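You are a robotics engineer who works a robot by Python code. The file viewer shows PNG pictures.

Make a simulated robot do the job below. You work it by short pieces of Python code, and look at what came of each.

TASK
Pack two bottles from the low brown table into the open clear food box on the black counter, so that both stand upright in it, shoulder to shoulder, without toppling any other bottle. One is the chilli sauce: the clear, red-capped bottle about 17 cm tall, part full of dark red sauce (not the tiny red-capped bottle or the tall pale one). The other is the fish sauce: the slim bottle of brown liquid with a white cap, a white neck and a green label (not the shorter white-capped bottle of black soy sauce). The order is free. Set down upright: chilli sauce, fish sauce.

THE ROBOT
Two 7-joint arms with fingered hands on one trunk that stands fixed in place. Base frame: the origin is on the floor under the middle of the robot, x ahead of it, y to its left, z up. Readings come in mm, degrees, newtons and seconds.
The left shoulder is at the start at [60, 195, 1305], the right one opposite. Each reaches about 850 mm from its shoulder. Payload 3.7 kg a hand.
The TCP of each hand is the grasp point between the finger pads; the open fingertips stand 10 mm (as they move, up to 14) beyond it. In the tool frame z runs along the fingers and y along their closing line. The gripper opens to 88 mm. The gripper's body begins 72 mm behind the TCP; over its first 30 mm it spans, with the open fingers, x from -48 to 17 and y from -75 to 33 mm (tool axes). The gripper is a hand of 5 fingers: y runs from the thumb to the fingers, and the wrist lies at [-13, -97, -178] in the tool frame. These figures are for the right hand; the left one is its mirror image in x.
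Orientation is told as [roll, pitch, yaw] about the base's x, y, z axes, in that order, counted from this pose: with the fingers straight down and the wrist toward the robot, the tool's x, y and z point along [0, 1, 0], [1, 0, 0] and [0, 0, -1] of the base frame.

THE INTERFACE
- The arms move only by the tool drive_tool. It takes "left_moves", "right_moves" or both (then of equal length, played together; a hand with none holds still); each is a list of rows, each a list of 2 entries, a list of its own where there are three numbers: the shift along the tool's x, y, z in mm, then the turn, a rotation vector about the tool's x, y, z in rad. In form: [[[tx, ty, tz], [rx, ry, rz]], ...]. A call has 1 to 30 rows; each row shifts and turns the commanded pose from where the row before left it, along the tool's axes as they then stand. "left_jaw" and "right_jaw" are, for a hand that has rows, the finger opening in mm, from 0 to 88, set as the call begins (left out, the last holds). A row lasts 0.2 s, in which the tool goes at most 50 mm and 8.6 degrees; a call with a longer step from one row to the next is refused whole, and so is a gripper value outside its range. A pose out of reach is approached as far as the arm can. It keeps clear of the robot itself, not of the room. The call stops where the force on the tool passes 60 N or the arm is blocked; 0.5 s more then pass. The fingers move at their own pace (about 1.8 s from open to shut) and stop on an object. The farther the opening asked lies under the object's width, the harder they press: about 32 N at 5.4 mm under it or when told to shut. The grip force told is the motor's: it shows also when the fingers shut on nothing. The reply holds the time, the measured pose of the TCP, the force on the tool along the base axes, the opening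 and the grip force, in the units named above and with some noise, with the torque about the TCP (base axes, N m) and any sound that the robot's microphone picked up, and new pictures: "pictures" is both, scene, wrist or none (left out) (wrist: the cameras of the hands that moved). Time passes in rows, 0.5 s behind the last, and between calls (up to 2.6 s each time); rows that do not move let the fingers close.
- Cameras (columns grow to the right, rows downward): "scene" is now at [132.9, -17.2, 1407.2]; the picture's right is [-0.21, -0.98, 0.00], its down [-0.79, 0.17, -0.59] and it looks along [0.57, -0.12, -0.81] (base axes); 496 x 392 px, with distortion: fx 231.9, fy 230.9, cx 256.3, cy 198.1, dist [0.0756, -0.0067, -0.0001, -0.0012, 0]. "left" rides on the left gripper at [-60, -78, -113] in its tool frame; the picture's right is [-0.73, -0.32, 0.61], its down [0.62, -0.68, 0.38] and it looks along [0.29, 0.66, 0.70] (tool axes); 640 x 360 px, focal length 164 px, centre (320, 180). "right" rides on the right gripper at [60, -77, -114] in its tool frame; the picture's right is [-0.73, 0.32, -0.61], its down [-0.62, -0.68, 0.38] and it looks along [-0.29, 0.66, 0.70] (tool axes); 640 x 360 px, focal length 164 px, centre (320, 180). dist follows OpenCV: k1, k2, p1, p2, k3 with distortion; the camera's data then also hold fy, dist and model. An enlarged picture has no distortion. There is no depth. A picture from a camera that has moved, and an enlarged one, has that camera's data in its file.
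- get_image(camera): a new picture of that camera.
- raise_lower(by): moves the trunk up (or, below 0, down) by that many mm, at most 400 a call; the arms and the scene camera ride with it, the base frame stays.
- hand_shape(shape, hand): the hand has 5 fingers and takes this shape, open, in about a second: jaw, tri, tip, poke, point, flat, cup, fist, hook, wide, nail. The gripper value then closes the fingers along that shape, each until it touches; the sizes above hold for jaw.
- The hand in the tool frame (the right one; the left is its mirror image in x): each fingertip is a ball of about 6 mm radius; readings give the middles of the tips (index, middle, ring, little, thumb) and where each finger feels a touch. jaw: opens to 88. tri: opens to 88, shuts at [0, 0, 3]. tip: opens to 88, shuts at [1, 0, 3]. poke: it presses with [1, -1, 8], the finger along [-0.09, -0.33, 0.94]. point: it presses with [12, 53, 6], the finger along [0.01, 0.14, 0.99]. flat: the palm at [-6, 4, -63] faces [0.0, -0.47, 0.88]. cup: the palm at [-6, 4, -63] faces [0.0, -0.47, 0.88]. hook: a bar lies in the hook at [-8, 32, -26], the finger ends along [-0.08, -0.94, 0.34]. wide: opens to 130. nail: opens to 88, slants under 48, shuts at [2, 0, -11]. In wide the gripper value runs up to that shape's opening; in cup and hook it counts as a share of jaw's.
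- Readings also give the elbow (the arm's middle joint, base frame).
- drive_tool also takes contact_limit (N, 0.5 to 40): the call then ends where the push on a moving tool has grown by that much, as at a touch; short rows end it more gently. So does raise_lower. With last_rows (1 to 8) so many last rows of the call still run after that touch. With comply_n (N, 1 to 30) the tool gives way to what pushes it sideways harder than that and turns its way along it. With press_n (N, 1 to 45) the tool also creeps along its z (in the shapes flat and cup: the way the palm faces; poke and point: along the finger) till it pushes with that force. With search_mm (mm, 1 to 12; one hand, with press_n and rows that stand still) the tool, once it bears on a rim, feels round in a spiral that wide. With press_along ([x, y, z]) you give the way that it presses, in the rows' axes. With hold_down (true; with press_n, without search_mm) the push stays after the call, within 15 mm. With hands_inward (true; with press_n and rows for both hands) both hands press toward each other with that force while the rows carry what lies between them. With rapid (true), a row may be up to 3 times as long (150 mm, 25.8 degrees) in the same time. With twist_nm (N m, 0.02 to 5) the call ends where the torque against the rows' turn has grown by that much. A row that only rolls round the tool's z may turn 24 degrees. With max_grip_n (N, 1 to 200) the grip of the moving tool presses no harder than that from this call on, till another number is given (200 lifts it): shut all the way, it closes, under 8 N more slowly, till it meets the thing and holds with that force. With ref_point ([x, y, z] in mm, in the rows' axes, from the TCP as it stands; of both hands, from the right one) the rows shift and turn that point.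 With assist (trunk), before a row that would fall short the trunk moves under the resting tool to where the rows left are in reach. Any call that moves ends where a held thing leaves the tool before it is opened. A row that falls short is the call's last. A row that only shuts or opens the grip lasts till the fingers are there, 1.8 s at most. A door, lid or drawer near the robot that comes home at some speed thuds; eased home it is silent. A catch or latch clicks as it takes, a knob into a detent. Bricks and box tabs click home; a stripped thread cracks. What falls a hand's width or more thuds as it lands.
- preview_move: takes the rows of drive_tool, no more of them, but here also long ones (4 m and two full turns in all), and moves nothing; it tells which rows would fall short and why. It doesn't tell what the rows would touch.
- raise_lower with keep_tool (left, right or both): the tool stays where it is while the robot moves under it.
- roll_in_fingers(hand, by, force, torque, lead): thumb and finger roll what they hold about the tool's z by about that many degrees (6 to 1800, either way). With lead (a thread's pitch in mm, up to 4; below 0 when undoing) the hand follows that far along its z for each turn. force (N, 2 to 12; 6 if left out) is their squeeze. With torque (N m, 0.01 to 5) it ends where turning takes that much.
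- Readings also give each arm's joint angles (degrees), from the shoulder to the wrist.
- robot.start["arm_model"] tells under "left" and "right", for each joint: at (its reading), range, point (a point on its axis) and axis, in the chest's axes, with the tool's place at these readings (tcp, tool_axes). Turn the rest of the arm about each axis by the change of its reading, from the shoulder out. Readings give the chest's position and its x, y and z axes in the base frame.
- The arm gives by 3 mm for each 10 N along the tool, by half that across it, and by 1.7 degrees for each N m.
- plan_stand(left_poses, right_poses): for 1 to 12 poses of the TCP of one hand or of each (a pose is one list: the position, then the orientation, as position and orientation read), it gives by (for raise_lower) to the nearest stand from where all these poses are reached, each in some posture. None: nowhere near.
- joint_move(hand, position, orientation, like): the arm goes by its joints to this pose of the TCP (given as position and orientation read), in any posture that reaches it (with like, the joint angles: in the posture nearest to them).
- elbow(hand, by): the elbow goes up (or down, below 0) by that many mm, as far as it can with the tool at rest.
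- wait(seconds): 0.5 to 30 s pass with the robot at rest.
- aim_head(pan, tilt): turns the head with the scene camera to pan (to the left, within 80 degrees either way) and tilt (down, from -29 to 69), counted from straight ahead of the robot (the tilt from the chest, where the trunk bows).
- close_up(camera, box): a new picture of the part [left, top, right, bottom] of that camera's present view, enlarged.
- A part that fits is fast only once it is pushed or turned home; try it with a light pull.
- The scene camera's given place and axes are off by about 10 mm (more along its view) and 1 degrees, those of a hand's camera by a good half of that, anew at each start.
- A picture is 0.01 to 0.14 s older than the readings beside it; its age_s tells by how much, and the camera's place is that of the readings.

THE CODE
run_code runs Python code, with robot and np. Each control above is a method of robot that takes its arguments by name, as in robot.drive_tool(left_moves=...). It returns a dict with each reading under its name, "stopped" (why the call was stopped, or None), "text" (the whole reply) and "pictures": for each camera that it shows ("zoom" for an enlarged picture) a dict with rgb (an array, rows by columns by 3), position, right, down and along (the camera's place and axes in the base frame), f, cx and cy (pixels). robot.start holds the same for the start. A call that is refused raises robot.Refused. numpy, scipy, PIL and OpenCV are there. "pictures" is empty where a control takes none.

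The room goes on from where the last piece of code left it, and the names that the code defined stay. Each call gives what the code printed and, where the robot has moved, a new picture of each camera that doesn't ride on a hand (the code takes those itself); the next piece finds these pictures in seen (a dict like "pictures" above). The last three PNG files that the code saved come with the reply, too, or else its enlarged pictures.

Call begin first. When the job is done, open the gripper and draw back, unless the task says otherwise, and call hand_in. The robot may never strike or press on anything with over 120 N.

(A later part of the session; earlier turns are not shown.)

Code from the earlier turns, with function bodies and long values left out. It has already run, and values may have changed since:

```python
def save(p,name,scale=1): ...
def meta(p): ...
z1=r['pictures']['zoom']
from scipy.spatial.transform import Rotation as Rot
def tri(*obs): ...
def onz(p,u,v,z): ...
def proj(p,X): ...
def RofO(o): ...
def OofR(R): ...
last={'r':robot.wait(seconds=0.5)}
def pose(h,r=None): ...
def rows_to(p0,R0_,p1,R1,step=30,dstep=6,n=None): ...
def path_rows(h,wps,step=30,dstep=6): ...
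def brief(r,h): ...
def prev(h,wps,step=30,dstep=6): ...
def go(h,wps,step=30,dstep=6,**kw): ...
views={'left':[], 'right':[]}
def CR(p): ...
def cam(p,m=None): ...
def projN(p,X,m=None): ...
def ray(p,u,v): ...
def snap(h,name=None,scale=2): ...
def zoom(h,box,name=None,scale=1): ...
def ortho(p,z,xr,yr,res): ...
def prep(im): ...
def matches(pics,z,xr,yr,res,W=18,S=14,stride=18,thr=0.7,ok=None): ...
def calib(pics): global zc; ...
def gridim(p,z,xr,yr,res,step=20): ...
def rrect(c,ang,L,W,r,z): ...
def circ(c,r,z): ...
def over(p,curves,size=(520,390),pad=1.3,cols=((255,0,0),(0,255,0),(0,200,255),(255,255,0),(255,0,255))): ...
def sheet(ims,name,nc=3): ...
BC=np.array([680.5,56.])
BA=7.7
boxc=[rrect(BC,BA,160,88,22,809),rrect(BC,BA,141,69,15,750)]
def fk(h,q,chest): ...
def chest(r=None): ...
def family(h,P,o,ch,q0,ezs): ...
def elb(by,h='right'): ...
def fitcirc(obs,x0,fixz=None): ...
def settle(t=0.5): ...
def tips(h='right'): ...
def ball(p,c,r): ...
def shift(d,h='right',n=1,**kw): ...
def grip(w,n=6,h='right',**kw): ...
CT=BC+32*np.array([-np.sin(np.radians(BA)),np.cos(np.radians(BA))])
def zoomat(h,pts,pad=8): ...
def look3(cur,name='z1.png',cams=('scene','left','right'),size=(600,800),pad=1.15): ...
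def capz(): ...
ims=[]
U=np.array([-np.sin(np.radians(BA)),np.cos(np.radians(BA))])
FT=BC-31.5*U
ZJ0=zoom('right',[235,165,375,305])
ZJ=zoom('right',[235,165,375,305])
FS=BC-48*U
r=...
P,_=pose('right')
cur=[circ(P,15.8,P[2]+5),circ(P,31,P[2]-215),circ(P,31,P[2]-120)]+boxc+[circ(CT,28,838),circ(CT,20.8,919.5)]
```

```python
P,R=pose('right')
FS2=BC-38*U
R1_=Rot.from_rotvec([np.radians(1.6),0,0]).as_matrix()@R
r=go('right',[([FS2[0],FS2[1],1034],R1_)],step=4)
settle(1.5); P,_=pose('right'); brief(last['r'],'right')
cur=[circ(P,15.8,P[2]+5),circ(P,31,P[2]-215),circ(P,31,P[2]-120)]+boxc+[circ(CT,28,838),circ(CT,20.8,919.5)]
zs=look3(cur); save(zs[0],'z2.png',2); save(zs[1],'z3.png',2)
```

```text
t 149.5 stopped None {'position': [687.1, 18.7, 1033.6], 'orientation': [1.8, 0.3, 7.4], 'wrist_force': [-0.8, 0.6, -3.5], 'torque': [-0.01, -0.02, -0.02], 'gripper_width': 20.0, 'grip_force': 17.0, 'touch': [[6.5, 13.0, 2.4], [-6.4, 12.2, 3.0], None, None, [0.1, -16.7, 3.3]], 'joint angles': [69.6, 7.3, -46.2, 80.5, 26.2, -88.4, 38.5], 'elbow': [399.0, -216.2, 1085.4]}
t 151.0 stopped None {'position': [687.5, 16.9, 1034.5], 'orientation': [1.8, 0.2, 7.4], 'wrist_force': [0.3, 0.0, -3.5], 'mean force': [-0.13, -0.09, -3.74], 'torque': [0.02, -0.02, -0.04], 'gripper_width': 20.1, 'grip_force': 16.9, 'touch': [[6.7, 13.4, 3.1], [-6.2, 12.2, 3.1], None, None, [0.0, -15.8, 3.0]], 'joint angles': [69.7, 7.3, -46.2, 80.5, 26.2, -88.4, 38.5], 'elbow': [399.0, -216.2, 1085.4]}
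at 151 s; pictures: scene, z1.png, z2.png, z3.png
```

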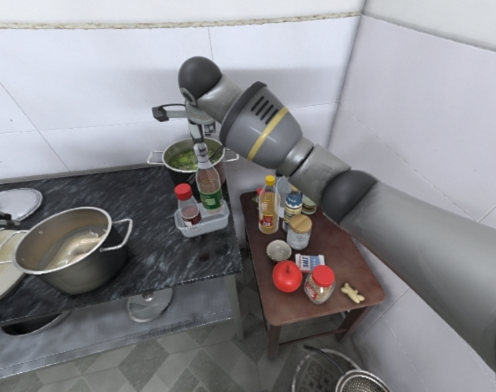

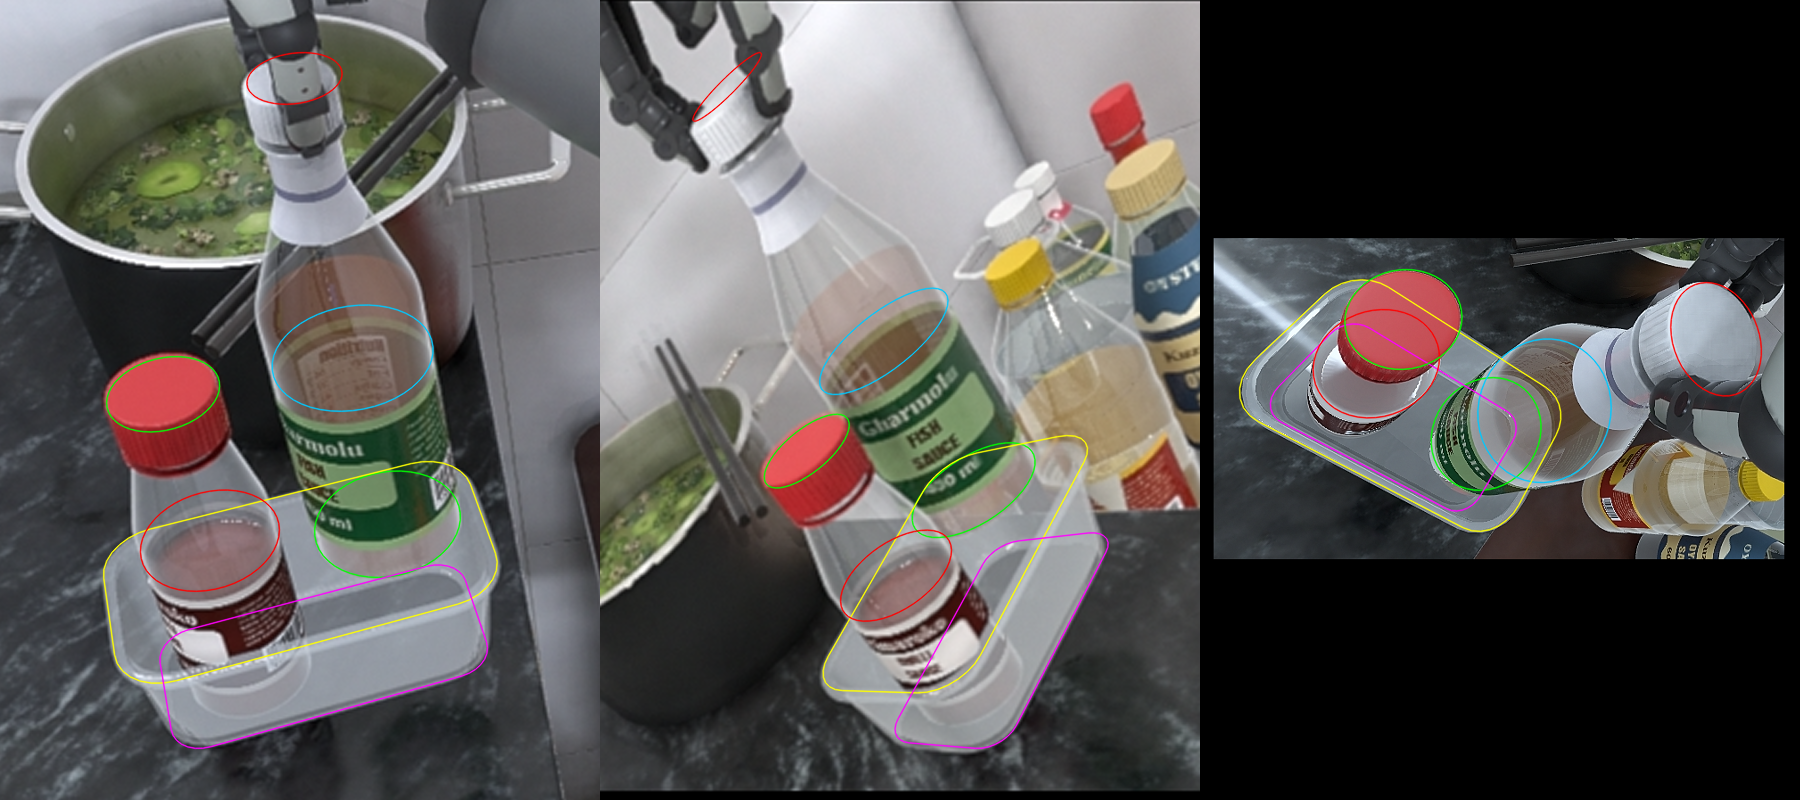

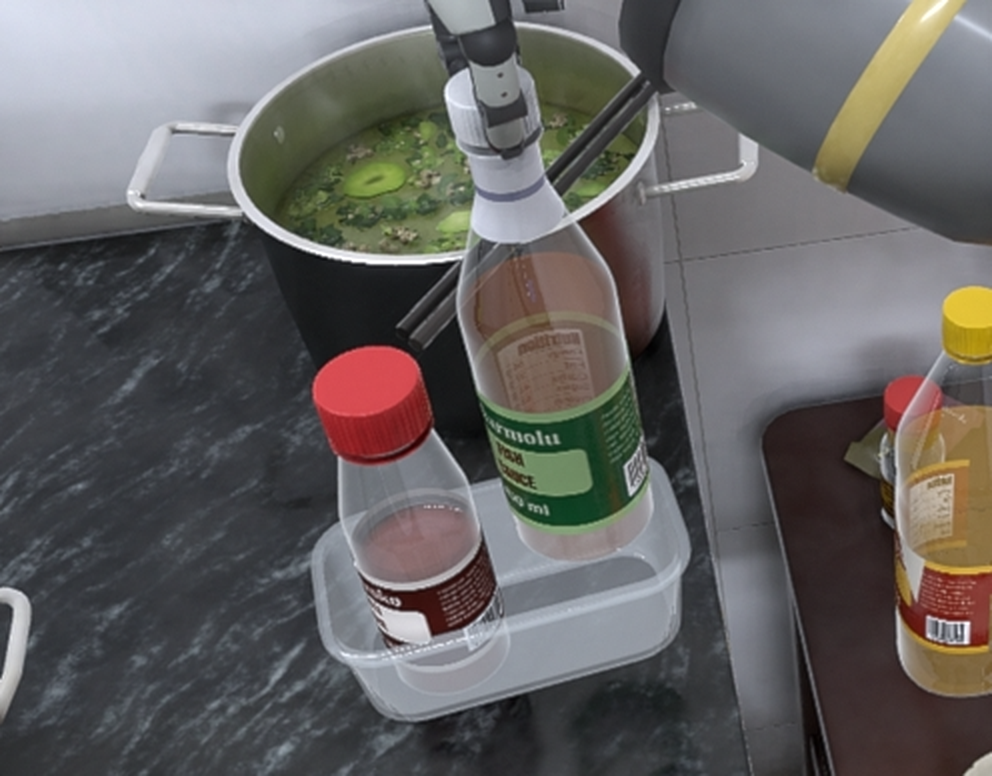

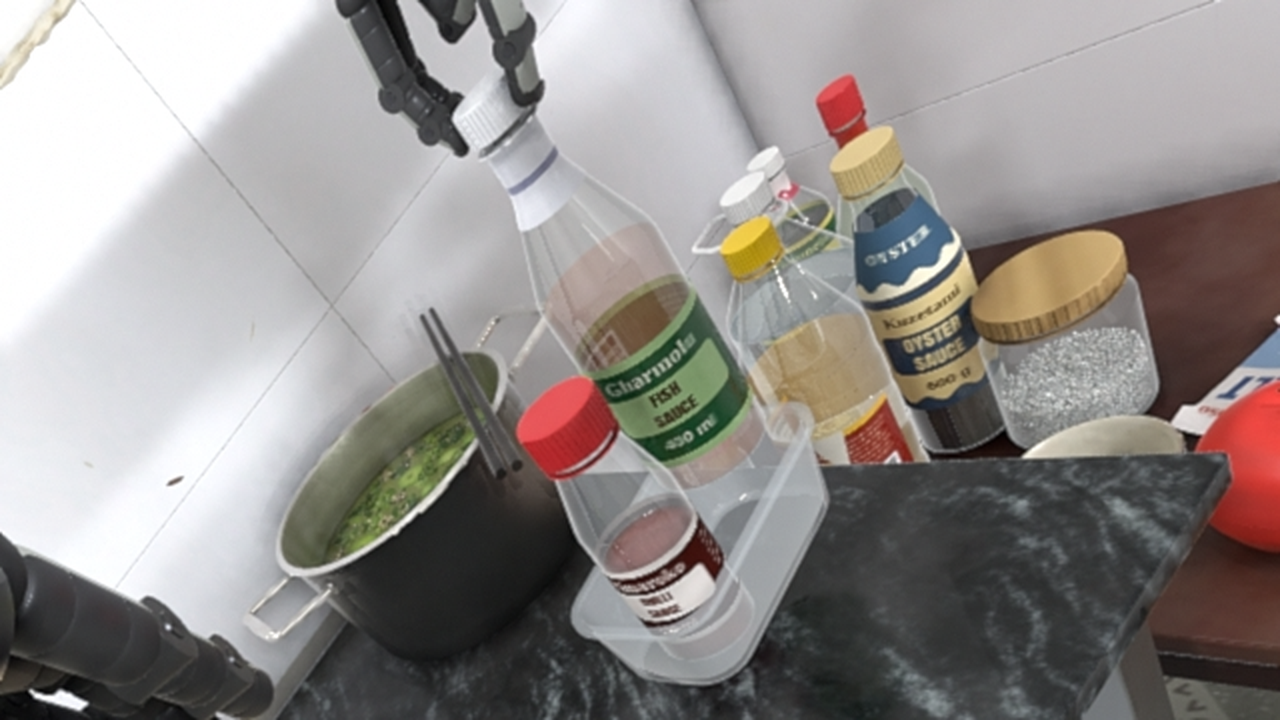

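```python
P,_=pose('right')
shift([FT[0]-P[0],FT[1]-P[1],0],n=4); settle(0.8); P,_=pose('right'); print(P)
r=shift([0,0,978-P[2]],n=10,contact_limit=3)
settle(1.0); P,_=pose('right'); brief(last['r'],'right')
cur=[circ(P,15.8,P[2]+5),circ(P,31,P[2]-215),circ(P,31,P[2]-120)]+boxc+[circ(CT,28,838),circ(CT,20.8,919.5)]
zs=look3(cur); save(zs[0],'z2.png',2); save(zs[2],'z3.png',2)
```

```text
t 152.1 stopped None {'position': [684.7, 26.0, 1032.6], 'orientation': [1.8, 0.2, 7.4], 'wrist_force': [0.1, -0.4, -4.0], 'torque': [-0.02, -0.03, 0.0], 'gripper_width': 19.2, 'grip_force': 17.0, 'touch': [[7.3, 12.6, 2.9], [-5.4, 12.2, 2.7], None, None, [-0.9, -15.8, 2.7]], 'joint angles': [69.7, 6.3, -46.6, 80.2, 25.6, -88.7, 39.1], 'elbow': [396.0, -209.7, 1086.5]}
[ 684.7   25.7 1032.8]
t 155.7 stopped None {'position': [684.8, 26.1, 978.8], 'orientation': [1.8, 0.3, 7.4], 'wrist_force': [1.2, 0.4, -3.8], 'torque': [-0.02, -0.04, 0.0], 'gripper_width': 20.4, 'grip_force': 16.7, 'touch': [[6.4, 12.5, 3.2], [-5.4, 13.0, 3.4], None, None, [0.3, -15.8, 3.1]], 'joint angles': [64.8, 6.9, -48.2, 78.8, 22.8, -82.9, 39.5], 'elbow': [384.5, -210.6, 1057.5]}
t 156.7 stopped None {'position': [684.7, 26.1, 979.1], 'orientation': [1.8, 0.2, 7.4], 'wrist_force': [0.3, 0.2, -3.9], 'mean force': [0.13, -0.02, -3.74], 'torque': [-0.01, -0.04, -0.01], 'gripper_width': 20.4, 'grip_force': 16.5, 'touch': [[5.8, 13.1, 3.4], [-5.5, 12.8, 3.2], None, None, [-0.2, -16.1, 3.1]], 'joint angles': [64.8, 6.9, -48.2, 78.8, 22.8, -82.9, 39.5], 'elbow': [384.5, -210.6, 1057.5]}
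at 157 s; pictures: scene, z1.png, z2.png, z3.png
```

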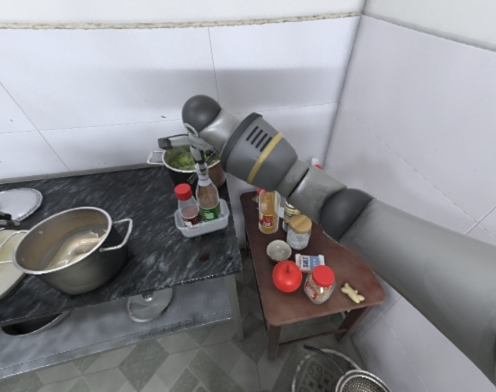

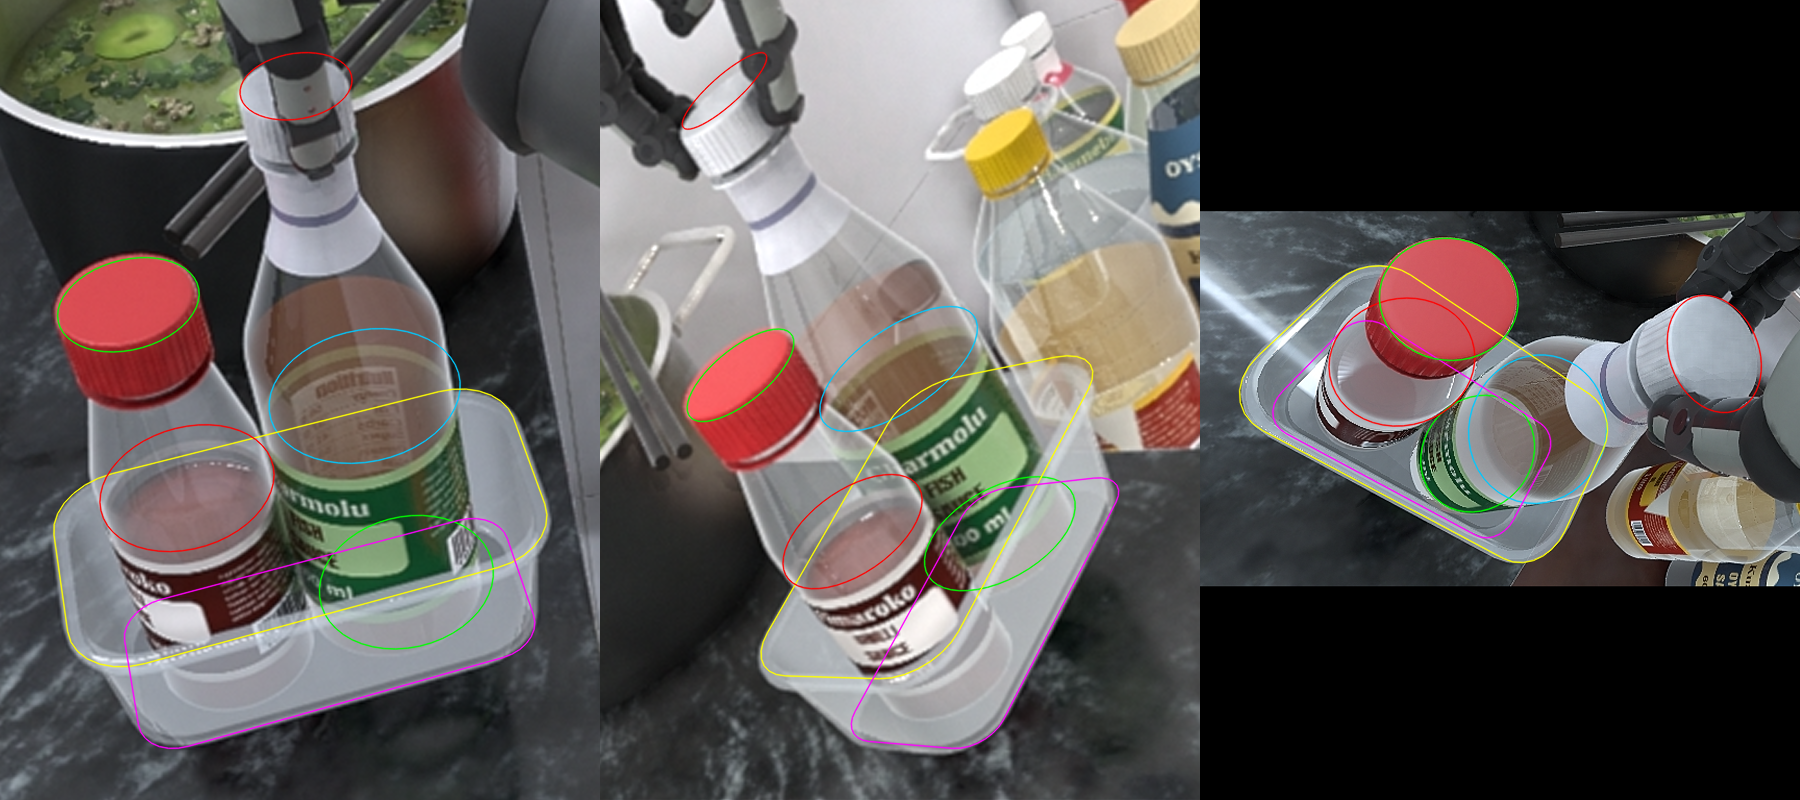

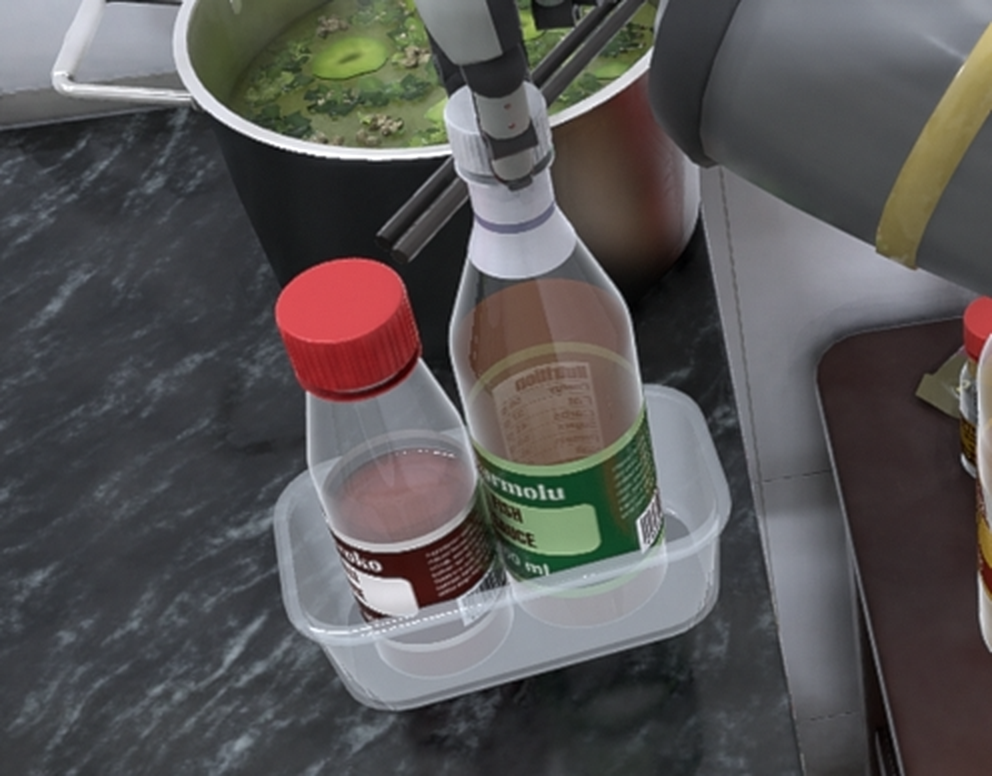

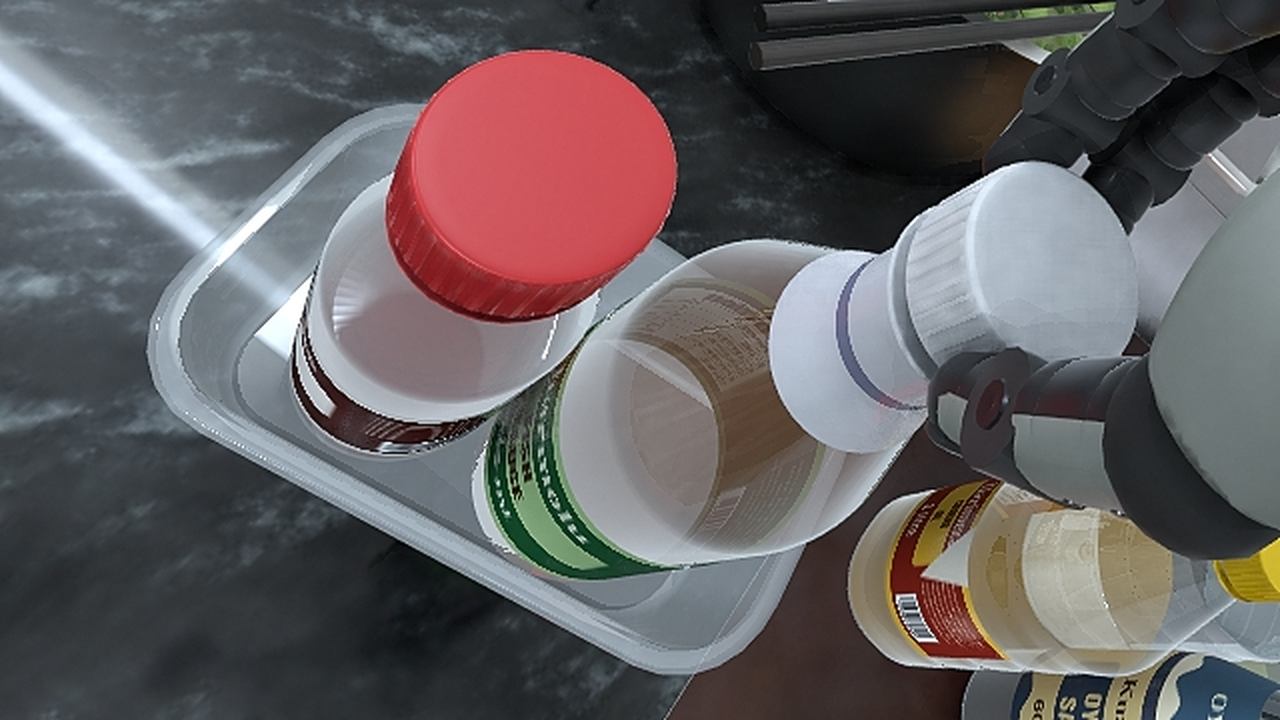

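```python
r=shift([0.3,-1.5,-3],n=3,contact_limit=3)
r=shift([0,0,-14],n=14,contact_limit=3)
r=settle(1); print(r['right_position'],r['right_mean force'])
for i in range(4):
    if r['right_mean force'][2]>-0.8: break
    shift([0,0,-0.8]); r=settle(0.8); print(r['right_position'],r['right_mean force'])
P,_=pose('right')
cur=[circ(P,15.8,972),circ(P,31,752),circ(P,31,850)]+boxc+[circ(CT,28,838),circ(CT,20.8,919.5)]
zs=look3(cur)
```

```text
t 157.5 stopped None {'position': [683.5, 23.2, 975.2], 'orientation': [1.8, 0.3, 7.4], 'wrist_force': [0.1, -0.1, -3.3], 'torque': [-0.02, 0.01, -0.04], 'gripper_width': 20.4, 'grip_force': 17.3, 'touch': [[6.4, 13.0, 3.1], [-6.1, 12.7, 2.6], None, None, [0.1, -16.0, 2.1]], 'joint angles': [64.4, 7.2, -48.2, 78.9, 22.7, -82.5, 39.4], 'elbow': [384.0, -212.4, 1060.3]}
t 160.2 stopped stopped in row 11 (right hand): the force on the tool changed by as much as was asked; the commanded pose now lies on the row's line, as far along as the tool got {'position': [685.4, 26.1, 967.9], 'orientation': [1.8, 0.2, 7.4], 'wrist_force': [-0.6, 0.2, -0.9], 'torque': [0.01, -0.02, 0.01], 'gripper_width': 20.5, 'grip_force': 17.1, 'touch': [[6.3, 13.2, 3.0], [-5.9, 11.4, 3.3], None, None, [0.5, -15.4, 2.5]], 'joint angles': [63.9, 7.0, -48.3, 78.3, 22.3, -81.6, 39.4], 'elbow': [384.0, -214.5, 1053.5]}
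[685.4, 26.1, 967.9] [-0.18, 0.0, -1.86]
t 161.5 stopped None {'position': [685.6, 26.1, 967.8], 'orientation': [1.8, 0.2, 7.4], 'wrist_force': [-0.3, 0.6, -1.8], 'torque': [0.02, -0.01, 0.01], 'gripper_width': 20.5, 'grip_force': 17.0, 'touch': [[6.2, 12.4, 2.8], [-5.7, 12.8, 2.3], None, None, [0.3, -16.0, 3.1]], 'joint angles': [63.9, 7.0, -48.3, 78.3, 22.3, -81.6, 39.4], 'elbow': [380.2, -214.8, 1056.3]}
[685.4, 26.2, 967.7] [-0.15, 0.19, -0.66]
at 162 s; pictures: scene, z1.png
```

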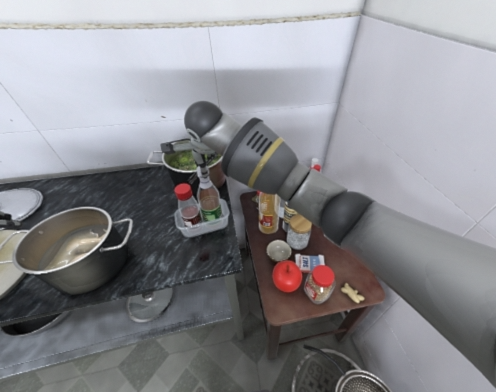

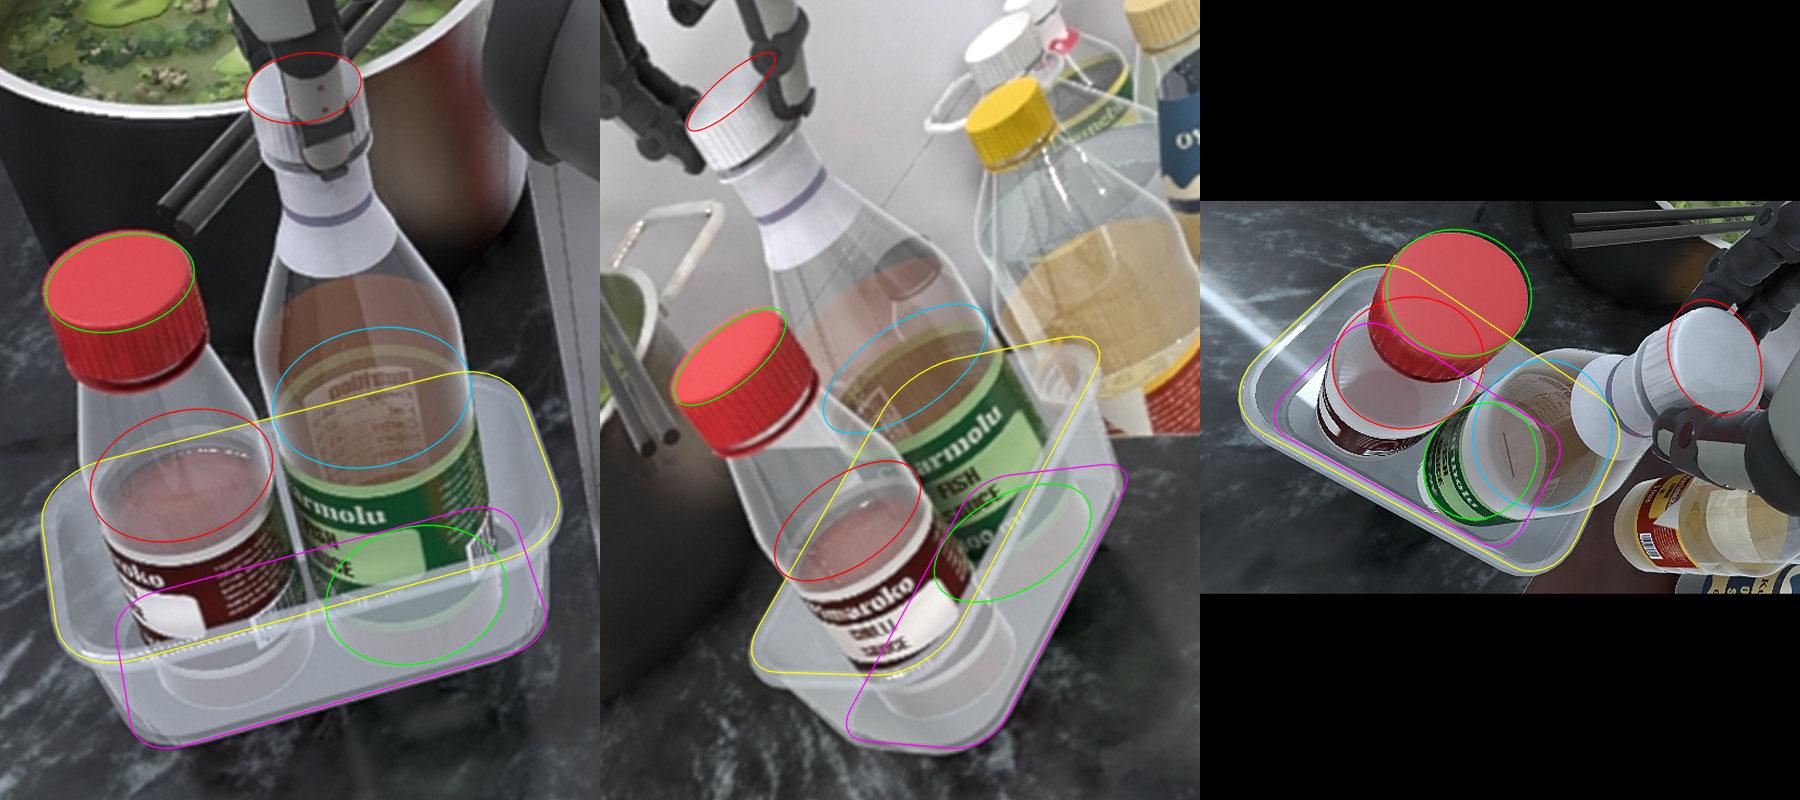

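```python
shift([0,0,-0.4])
grip(0,4,max_grip_n=5)
grip(38,5); r=grip(58,4)
print(r.get('right_touch'))
if r['right_grip_force']<1:
    shift([0,0,70],n=7)
    go('right',[([600,-120,1060],[0,0,0])],step=25)
settle(1.5)
cur=[circ(FT+[0,1.5],15.8,972),circ(FT+[0,1.5],31,752),circ(FT+[0,1.5],31,850)]+boxc+[circ(CT,28,838),circ(CT,20.8,919.5)]
zs=look3(cur); save(zs[0],'z2.png',2); save(zs[2],'z3.png',2)
```

```text
t 162.6 stopped None {'position': [685.4, 26.2, 967.7], 'orientation': [1.8, 0.2, 7.4], 'wrist_force': [-0.5, 0.2, 0.0], 'torque': [-0.07, -0.04, 0.01], 'gripper_width': 20.5, 'grip_force': 16.6, 'touch': [[6.1, 12.8, 2.7], [-6.5, 12.1, 2.9], None, None, [0.4, -15.2, 3.1]], 'joint angles': [63.9, 7.0, -48.3, 78.3, 22.3, -81.6, 39.4], 'elbow': [378.7, -213.1, 1055.6]}
t 163.5 stopped None {'position': [685.5, 26.2, 967.7], 'orientation': [1.8, 0.2, 7.4], 'wrist_force': [-0.3, 0.2, -0.9], 'mean force': [-0.62, 0.48, -0.14], 'torque': [0.03, -0.03, 0.0], 'gripper_width': 24.1, 'grip_force': 5.3, 'touch': [[6.4, 13.5, 2.6], [-6.2, 11.7, 3.1], None, None, [-1.2, -16.5, 2.0]], 'joint angles': [63.8, 7.0, -48.3, 78.3, 22.3, -81.5, 39.4], 'elbow': [378.7, -213.1, 1055.6]}
[[6.8, 16.3, 3.3], [-7.9, 16.2, 2.9], [-21.1, -3.7, -55.3], [-30.8, -4.8, -59.1], [0.1, -20.1, 1.1]]
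t 165.7 stopped None {'position': [683.9, 24.3, 966.2], 'orientation': [1.8, 0.2, 7.4], 'wrist_force': [0.3, -0.1, 0.2], 'mean force': [-0.05, 0.16, 0.18], 'torque': [-0.04, 0.02, 0.01], 'gripper_width': 37.8, 'grip_force': 0.1, 'joint angles': [63.8, 7.0, -48.4, 78.2, 22.2, -81.4, 39.4], 'elbow': [380.0, -211.3, 1051.9]}
[[7.8, 25.1, 3.1], [-7.6, 25.1, 2.6], [-20.2, -5.9, -46.1], [-30.1, -7.4, -52.1], [0.1, -25.6, 3.3]]
t 167.1 stopped None {'position': [683.8, 24.3, 966.2], 'orientation': [1.8, 0.2, 7.4], 'wrist_force': [0.8, -0.1, -0.4], 'mean force': [-0.01, 0.26, -0.01], 'torque': [0.02, -0.02, 0.01], 'gripper_width': 57.6, 'grip_force': 0.0, 'joint angles': [63.8, 7.0, -48.4, 78.2, 22.2, -81.4, 39.4], 'elbow': [380.0, -211.3, 1051.9]}
[[8.3, 33.9, 2.9], [-6.7, 33.9, 3.0], [-20.2, -5.9, -46.1], [-30.1, -7.4, -52.1], [1.2, -35.6, 3.5]]
None
t 168.9 stopped None {'position': [683.8, 25.8, 1035.7], 'orientation': [1.8, 0.2, 7.4], 'wrist_force': [-0.4, 0.6, 0.2], 'torque': [-0.02, 0.01, -0.02], 'gripper_width': 57.6, 'grip_force': 0.1, 'joint angles': [69.4, 6.0, -45.4, 80.5, 25.0, -89.3, 38.3], 'elbow': [397.8, -208.0, 1083.4]}
t 170.8 stopped None {'position': [600.7, -121.4, 1060.8], 'orientation': [-0.2, 0.0, 0.0], 'wrist_force': [-0.4, 0.0, -0.6], 'torque': [-0.01, -0.01, 0.0], 'gripper_width': 57.6, 'grip_force': 0.1, 'joint angles': [62.1, 29.5, -40.3, 111.7, 33.3, -102.6, 46.0], 'elbow': [352.5, -342.1, 1070.1]}
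at 172 s; pictures: scene, z1.png, z2.png, z3.png
```

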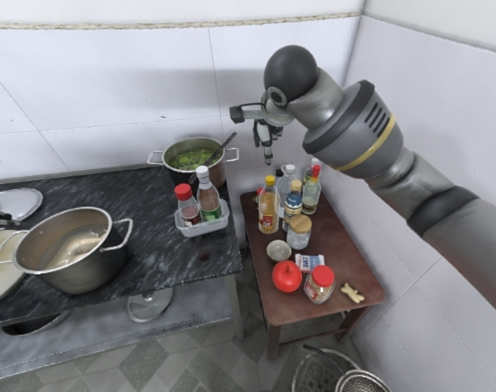

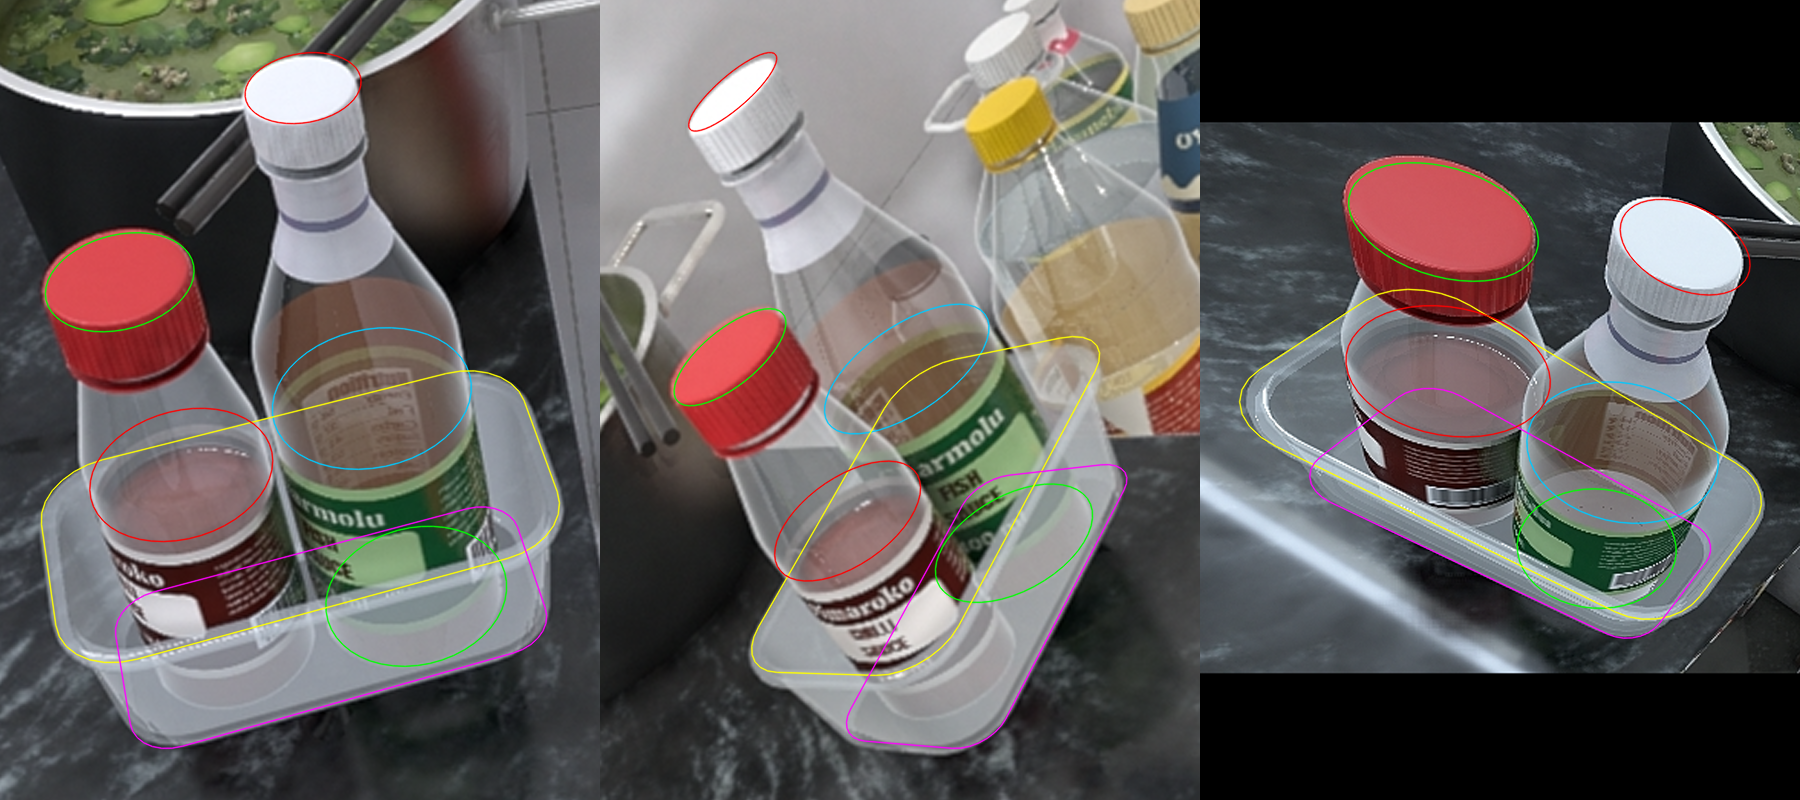

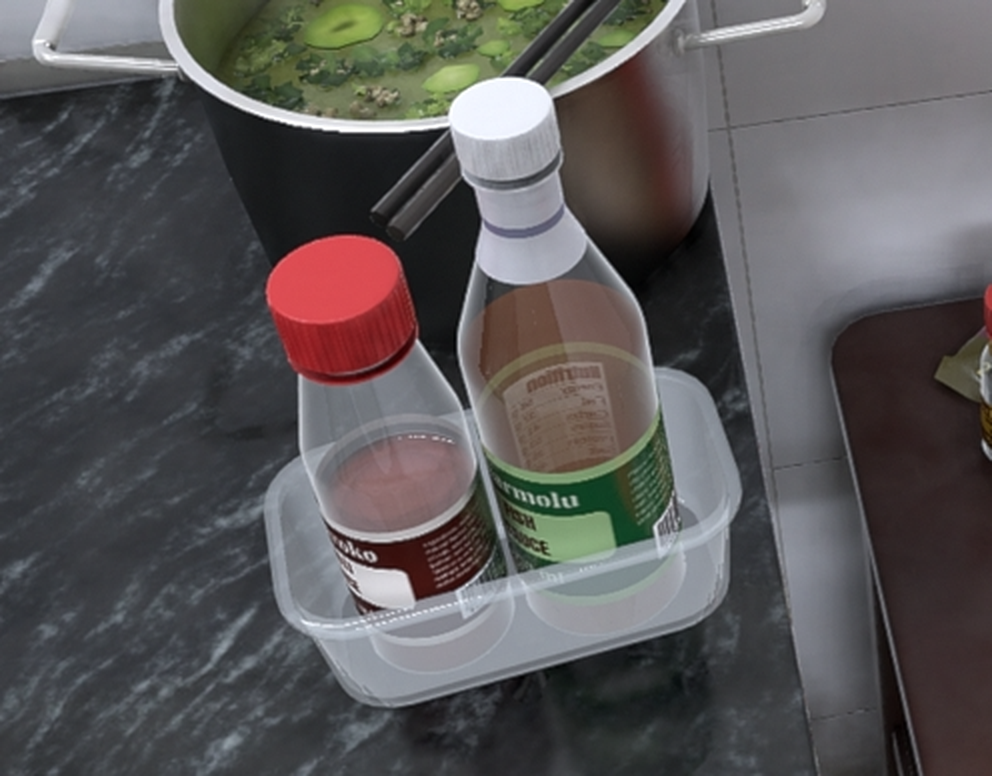

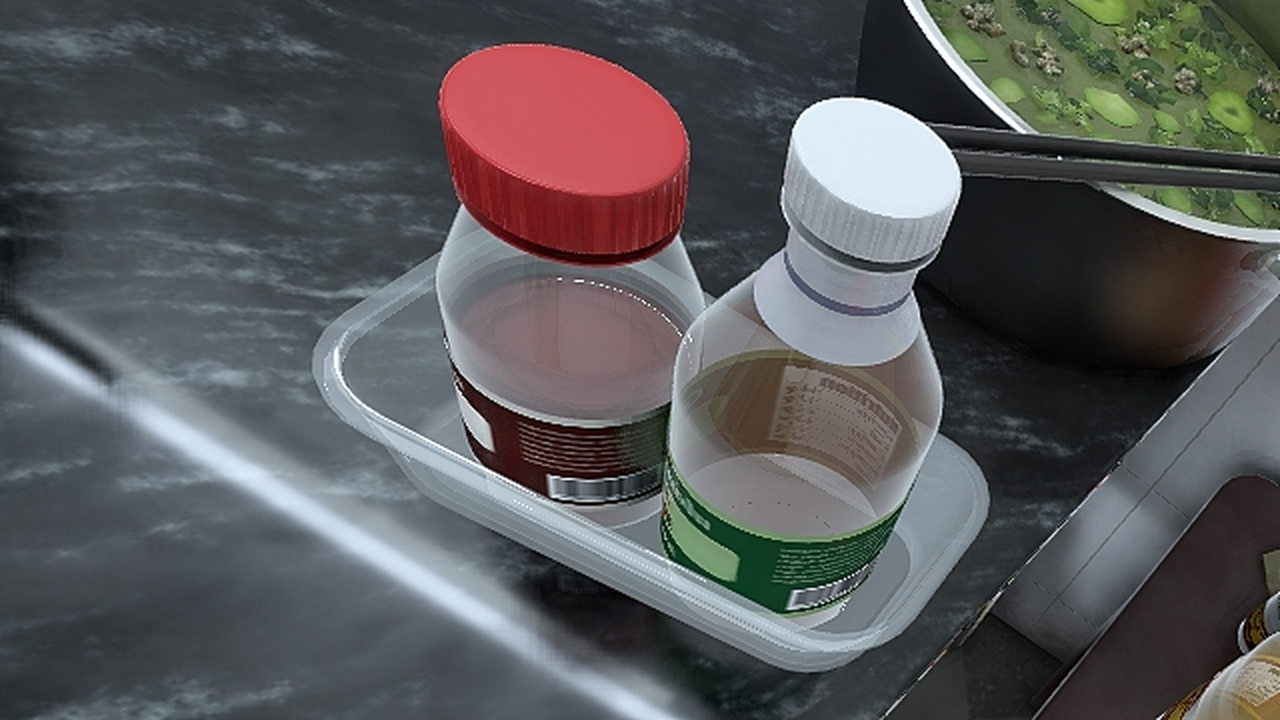

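```python
r=robot.raise_lower(by=68,keep_tool='left'); last['r']=r
go('right',[([520,-190,1090],[0,0,0])],right_jaw=88)
r=robot.aim_head(pan=-12.2,tilt=54); last['r']=r
settle(2)
ZZ=zoom('scene',[235,110,365,270])
sheet([np.asarray(z1['rgb']),np.asarray(ZZ['rgb'])],'z1.png',2)
ZY=zoom('scene',[150,110,260,220],'z2.png',2)
```

```text
t 175.3 stopped None {'position': [519.4, -189.4, 1090.6], 'orientation': [0.1, 0.0, 0.1], 'wrist_force': [-0.2, -0.2, 0.5], 'torque': [-0.01, -0.01, -0.01], 'gripper_width': 81.6, 'grip_force': 0.0, 'joint angles': [36.5, 34.9, -24.6, 122.0, 30.7, -101.2, 37.0], 'elbow': [241.0, -375.4, 1086.6]}
at 179 s; pictures: scene, z1.png, z2.png
```

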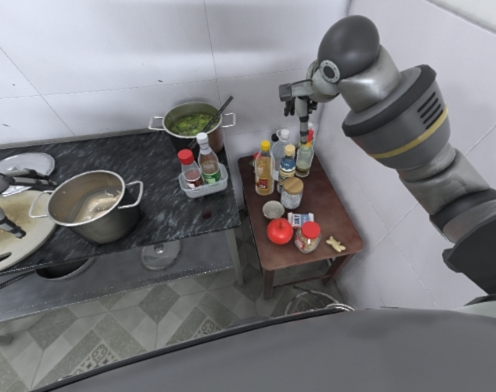

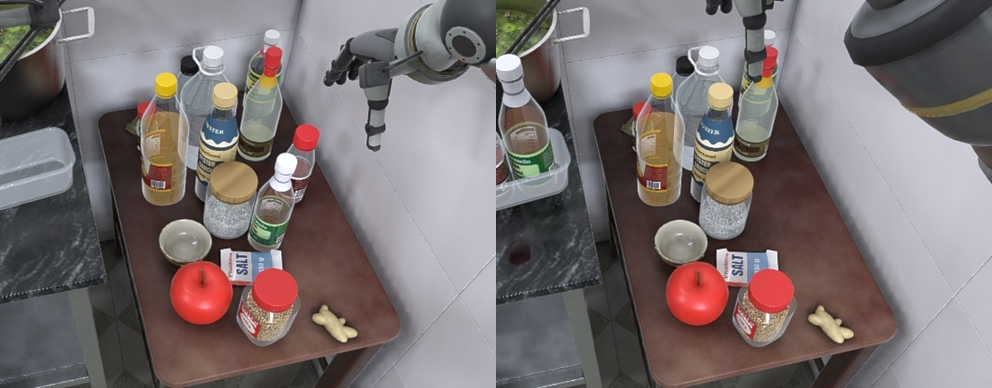

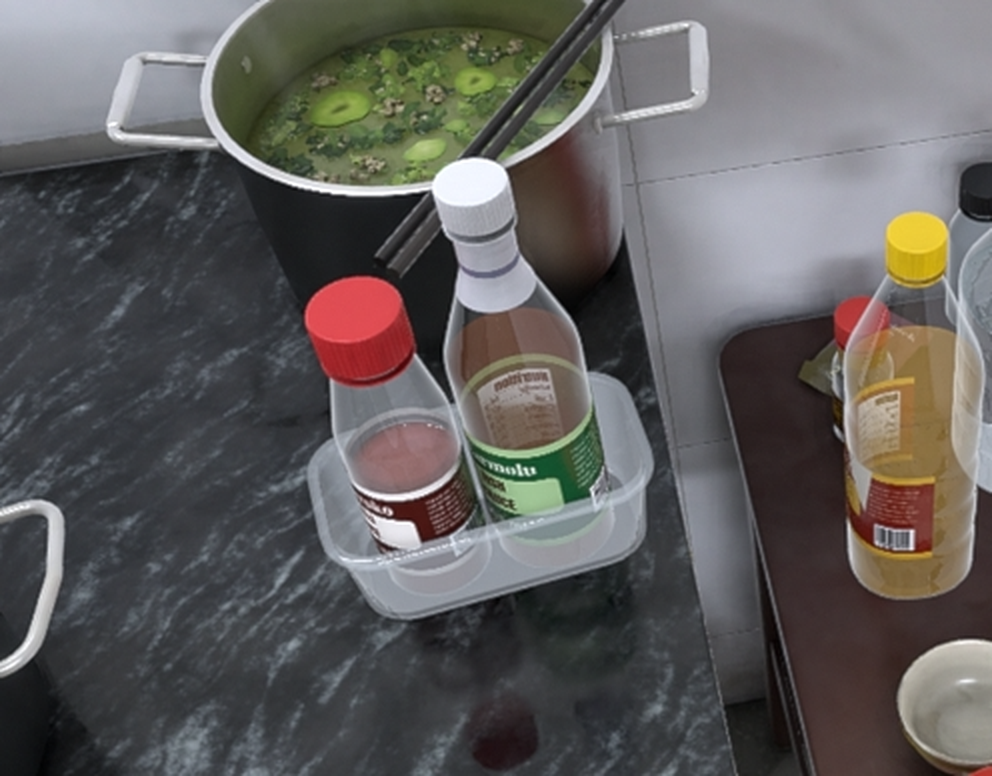

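```python
print('patch seen at',np.array([251.5,367]),'mirror image of cap predicted at',np.round(projN(ZY,[[CT[0],CT[1],2*749.3-908]])[0]))
X=onz(ZY,251.5,367,749.3); print(X)
pts=np.vstack([circ(X,45,749.3)])
zs=[zoomat(h,pts) for h in ('left','right')]
sheet([over(p,[circ(X,30,749.3)],size=(500,400),pad=1.6) for p in zs],'z1.png',2)
print(last['r']['right_gripper_width'],last['r']['left_gripper_width'])
```

```text
patch seen at [251.5 367. ] mirror image of cap predicted at [249. 361.]
[561.   66.  749.3]
81.6 87.8
at 182 s; pictures: z1.png
```

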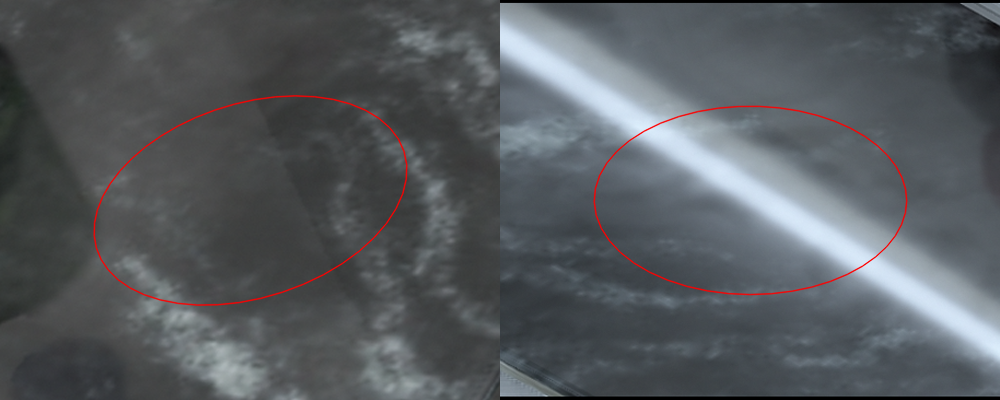

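Request:
hand_in()

```text
Handed in.
```

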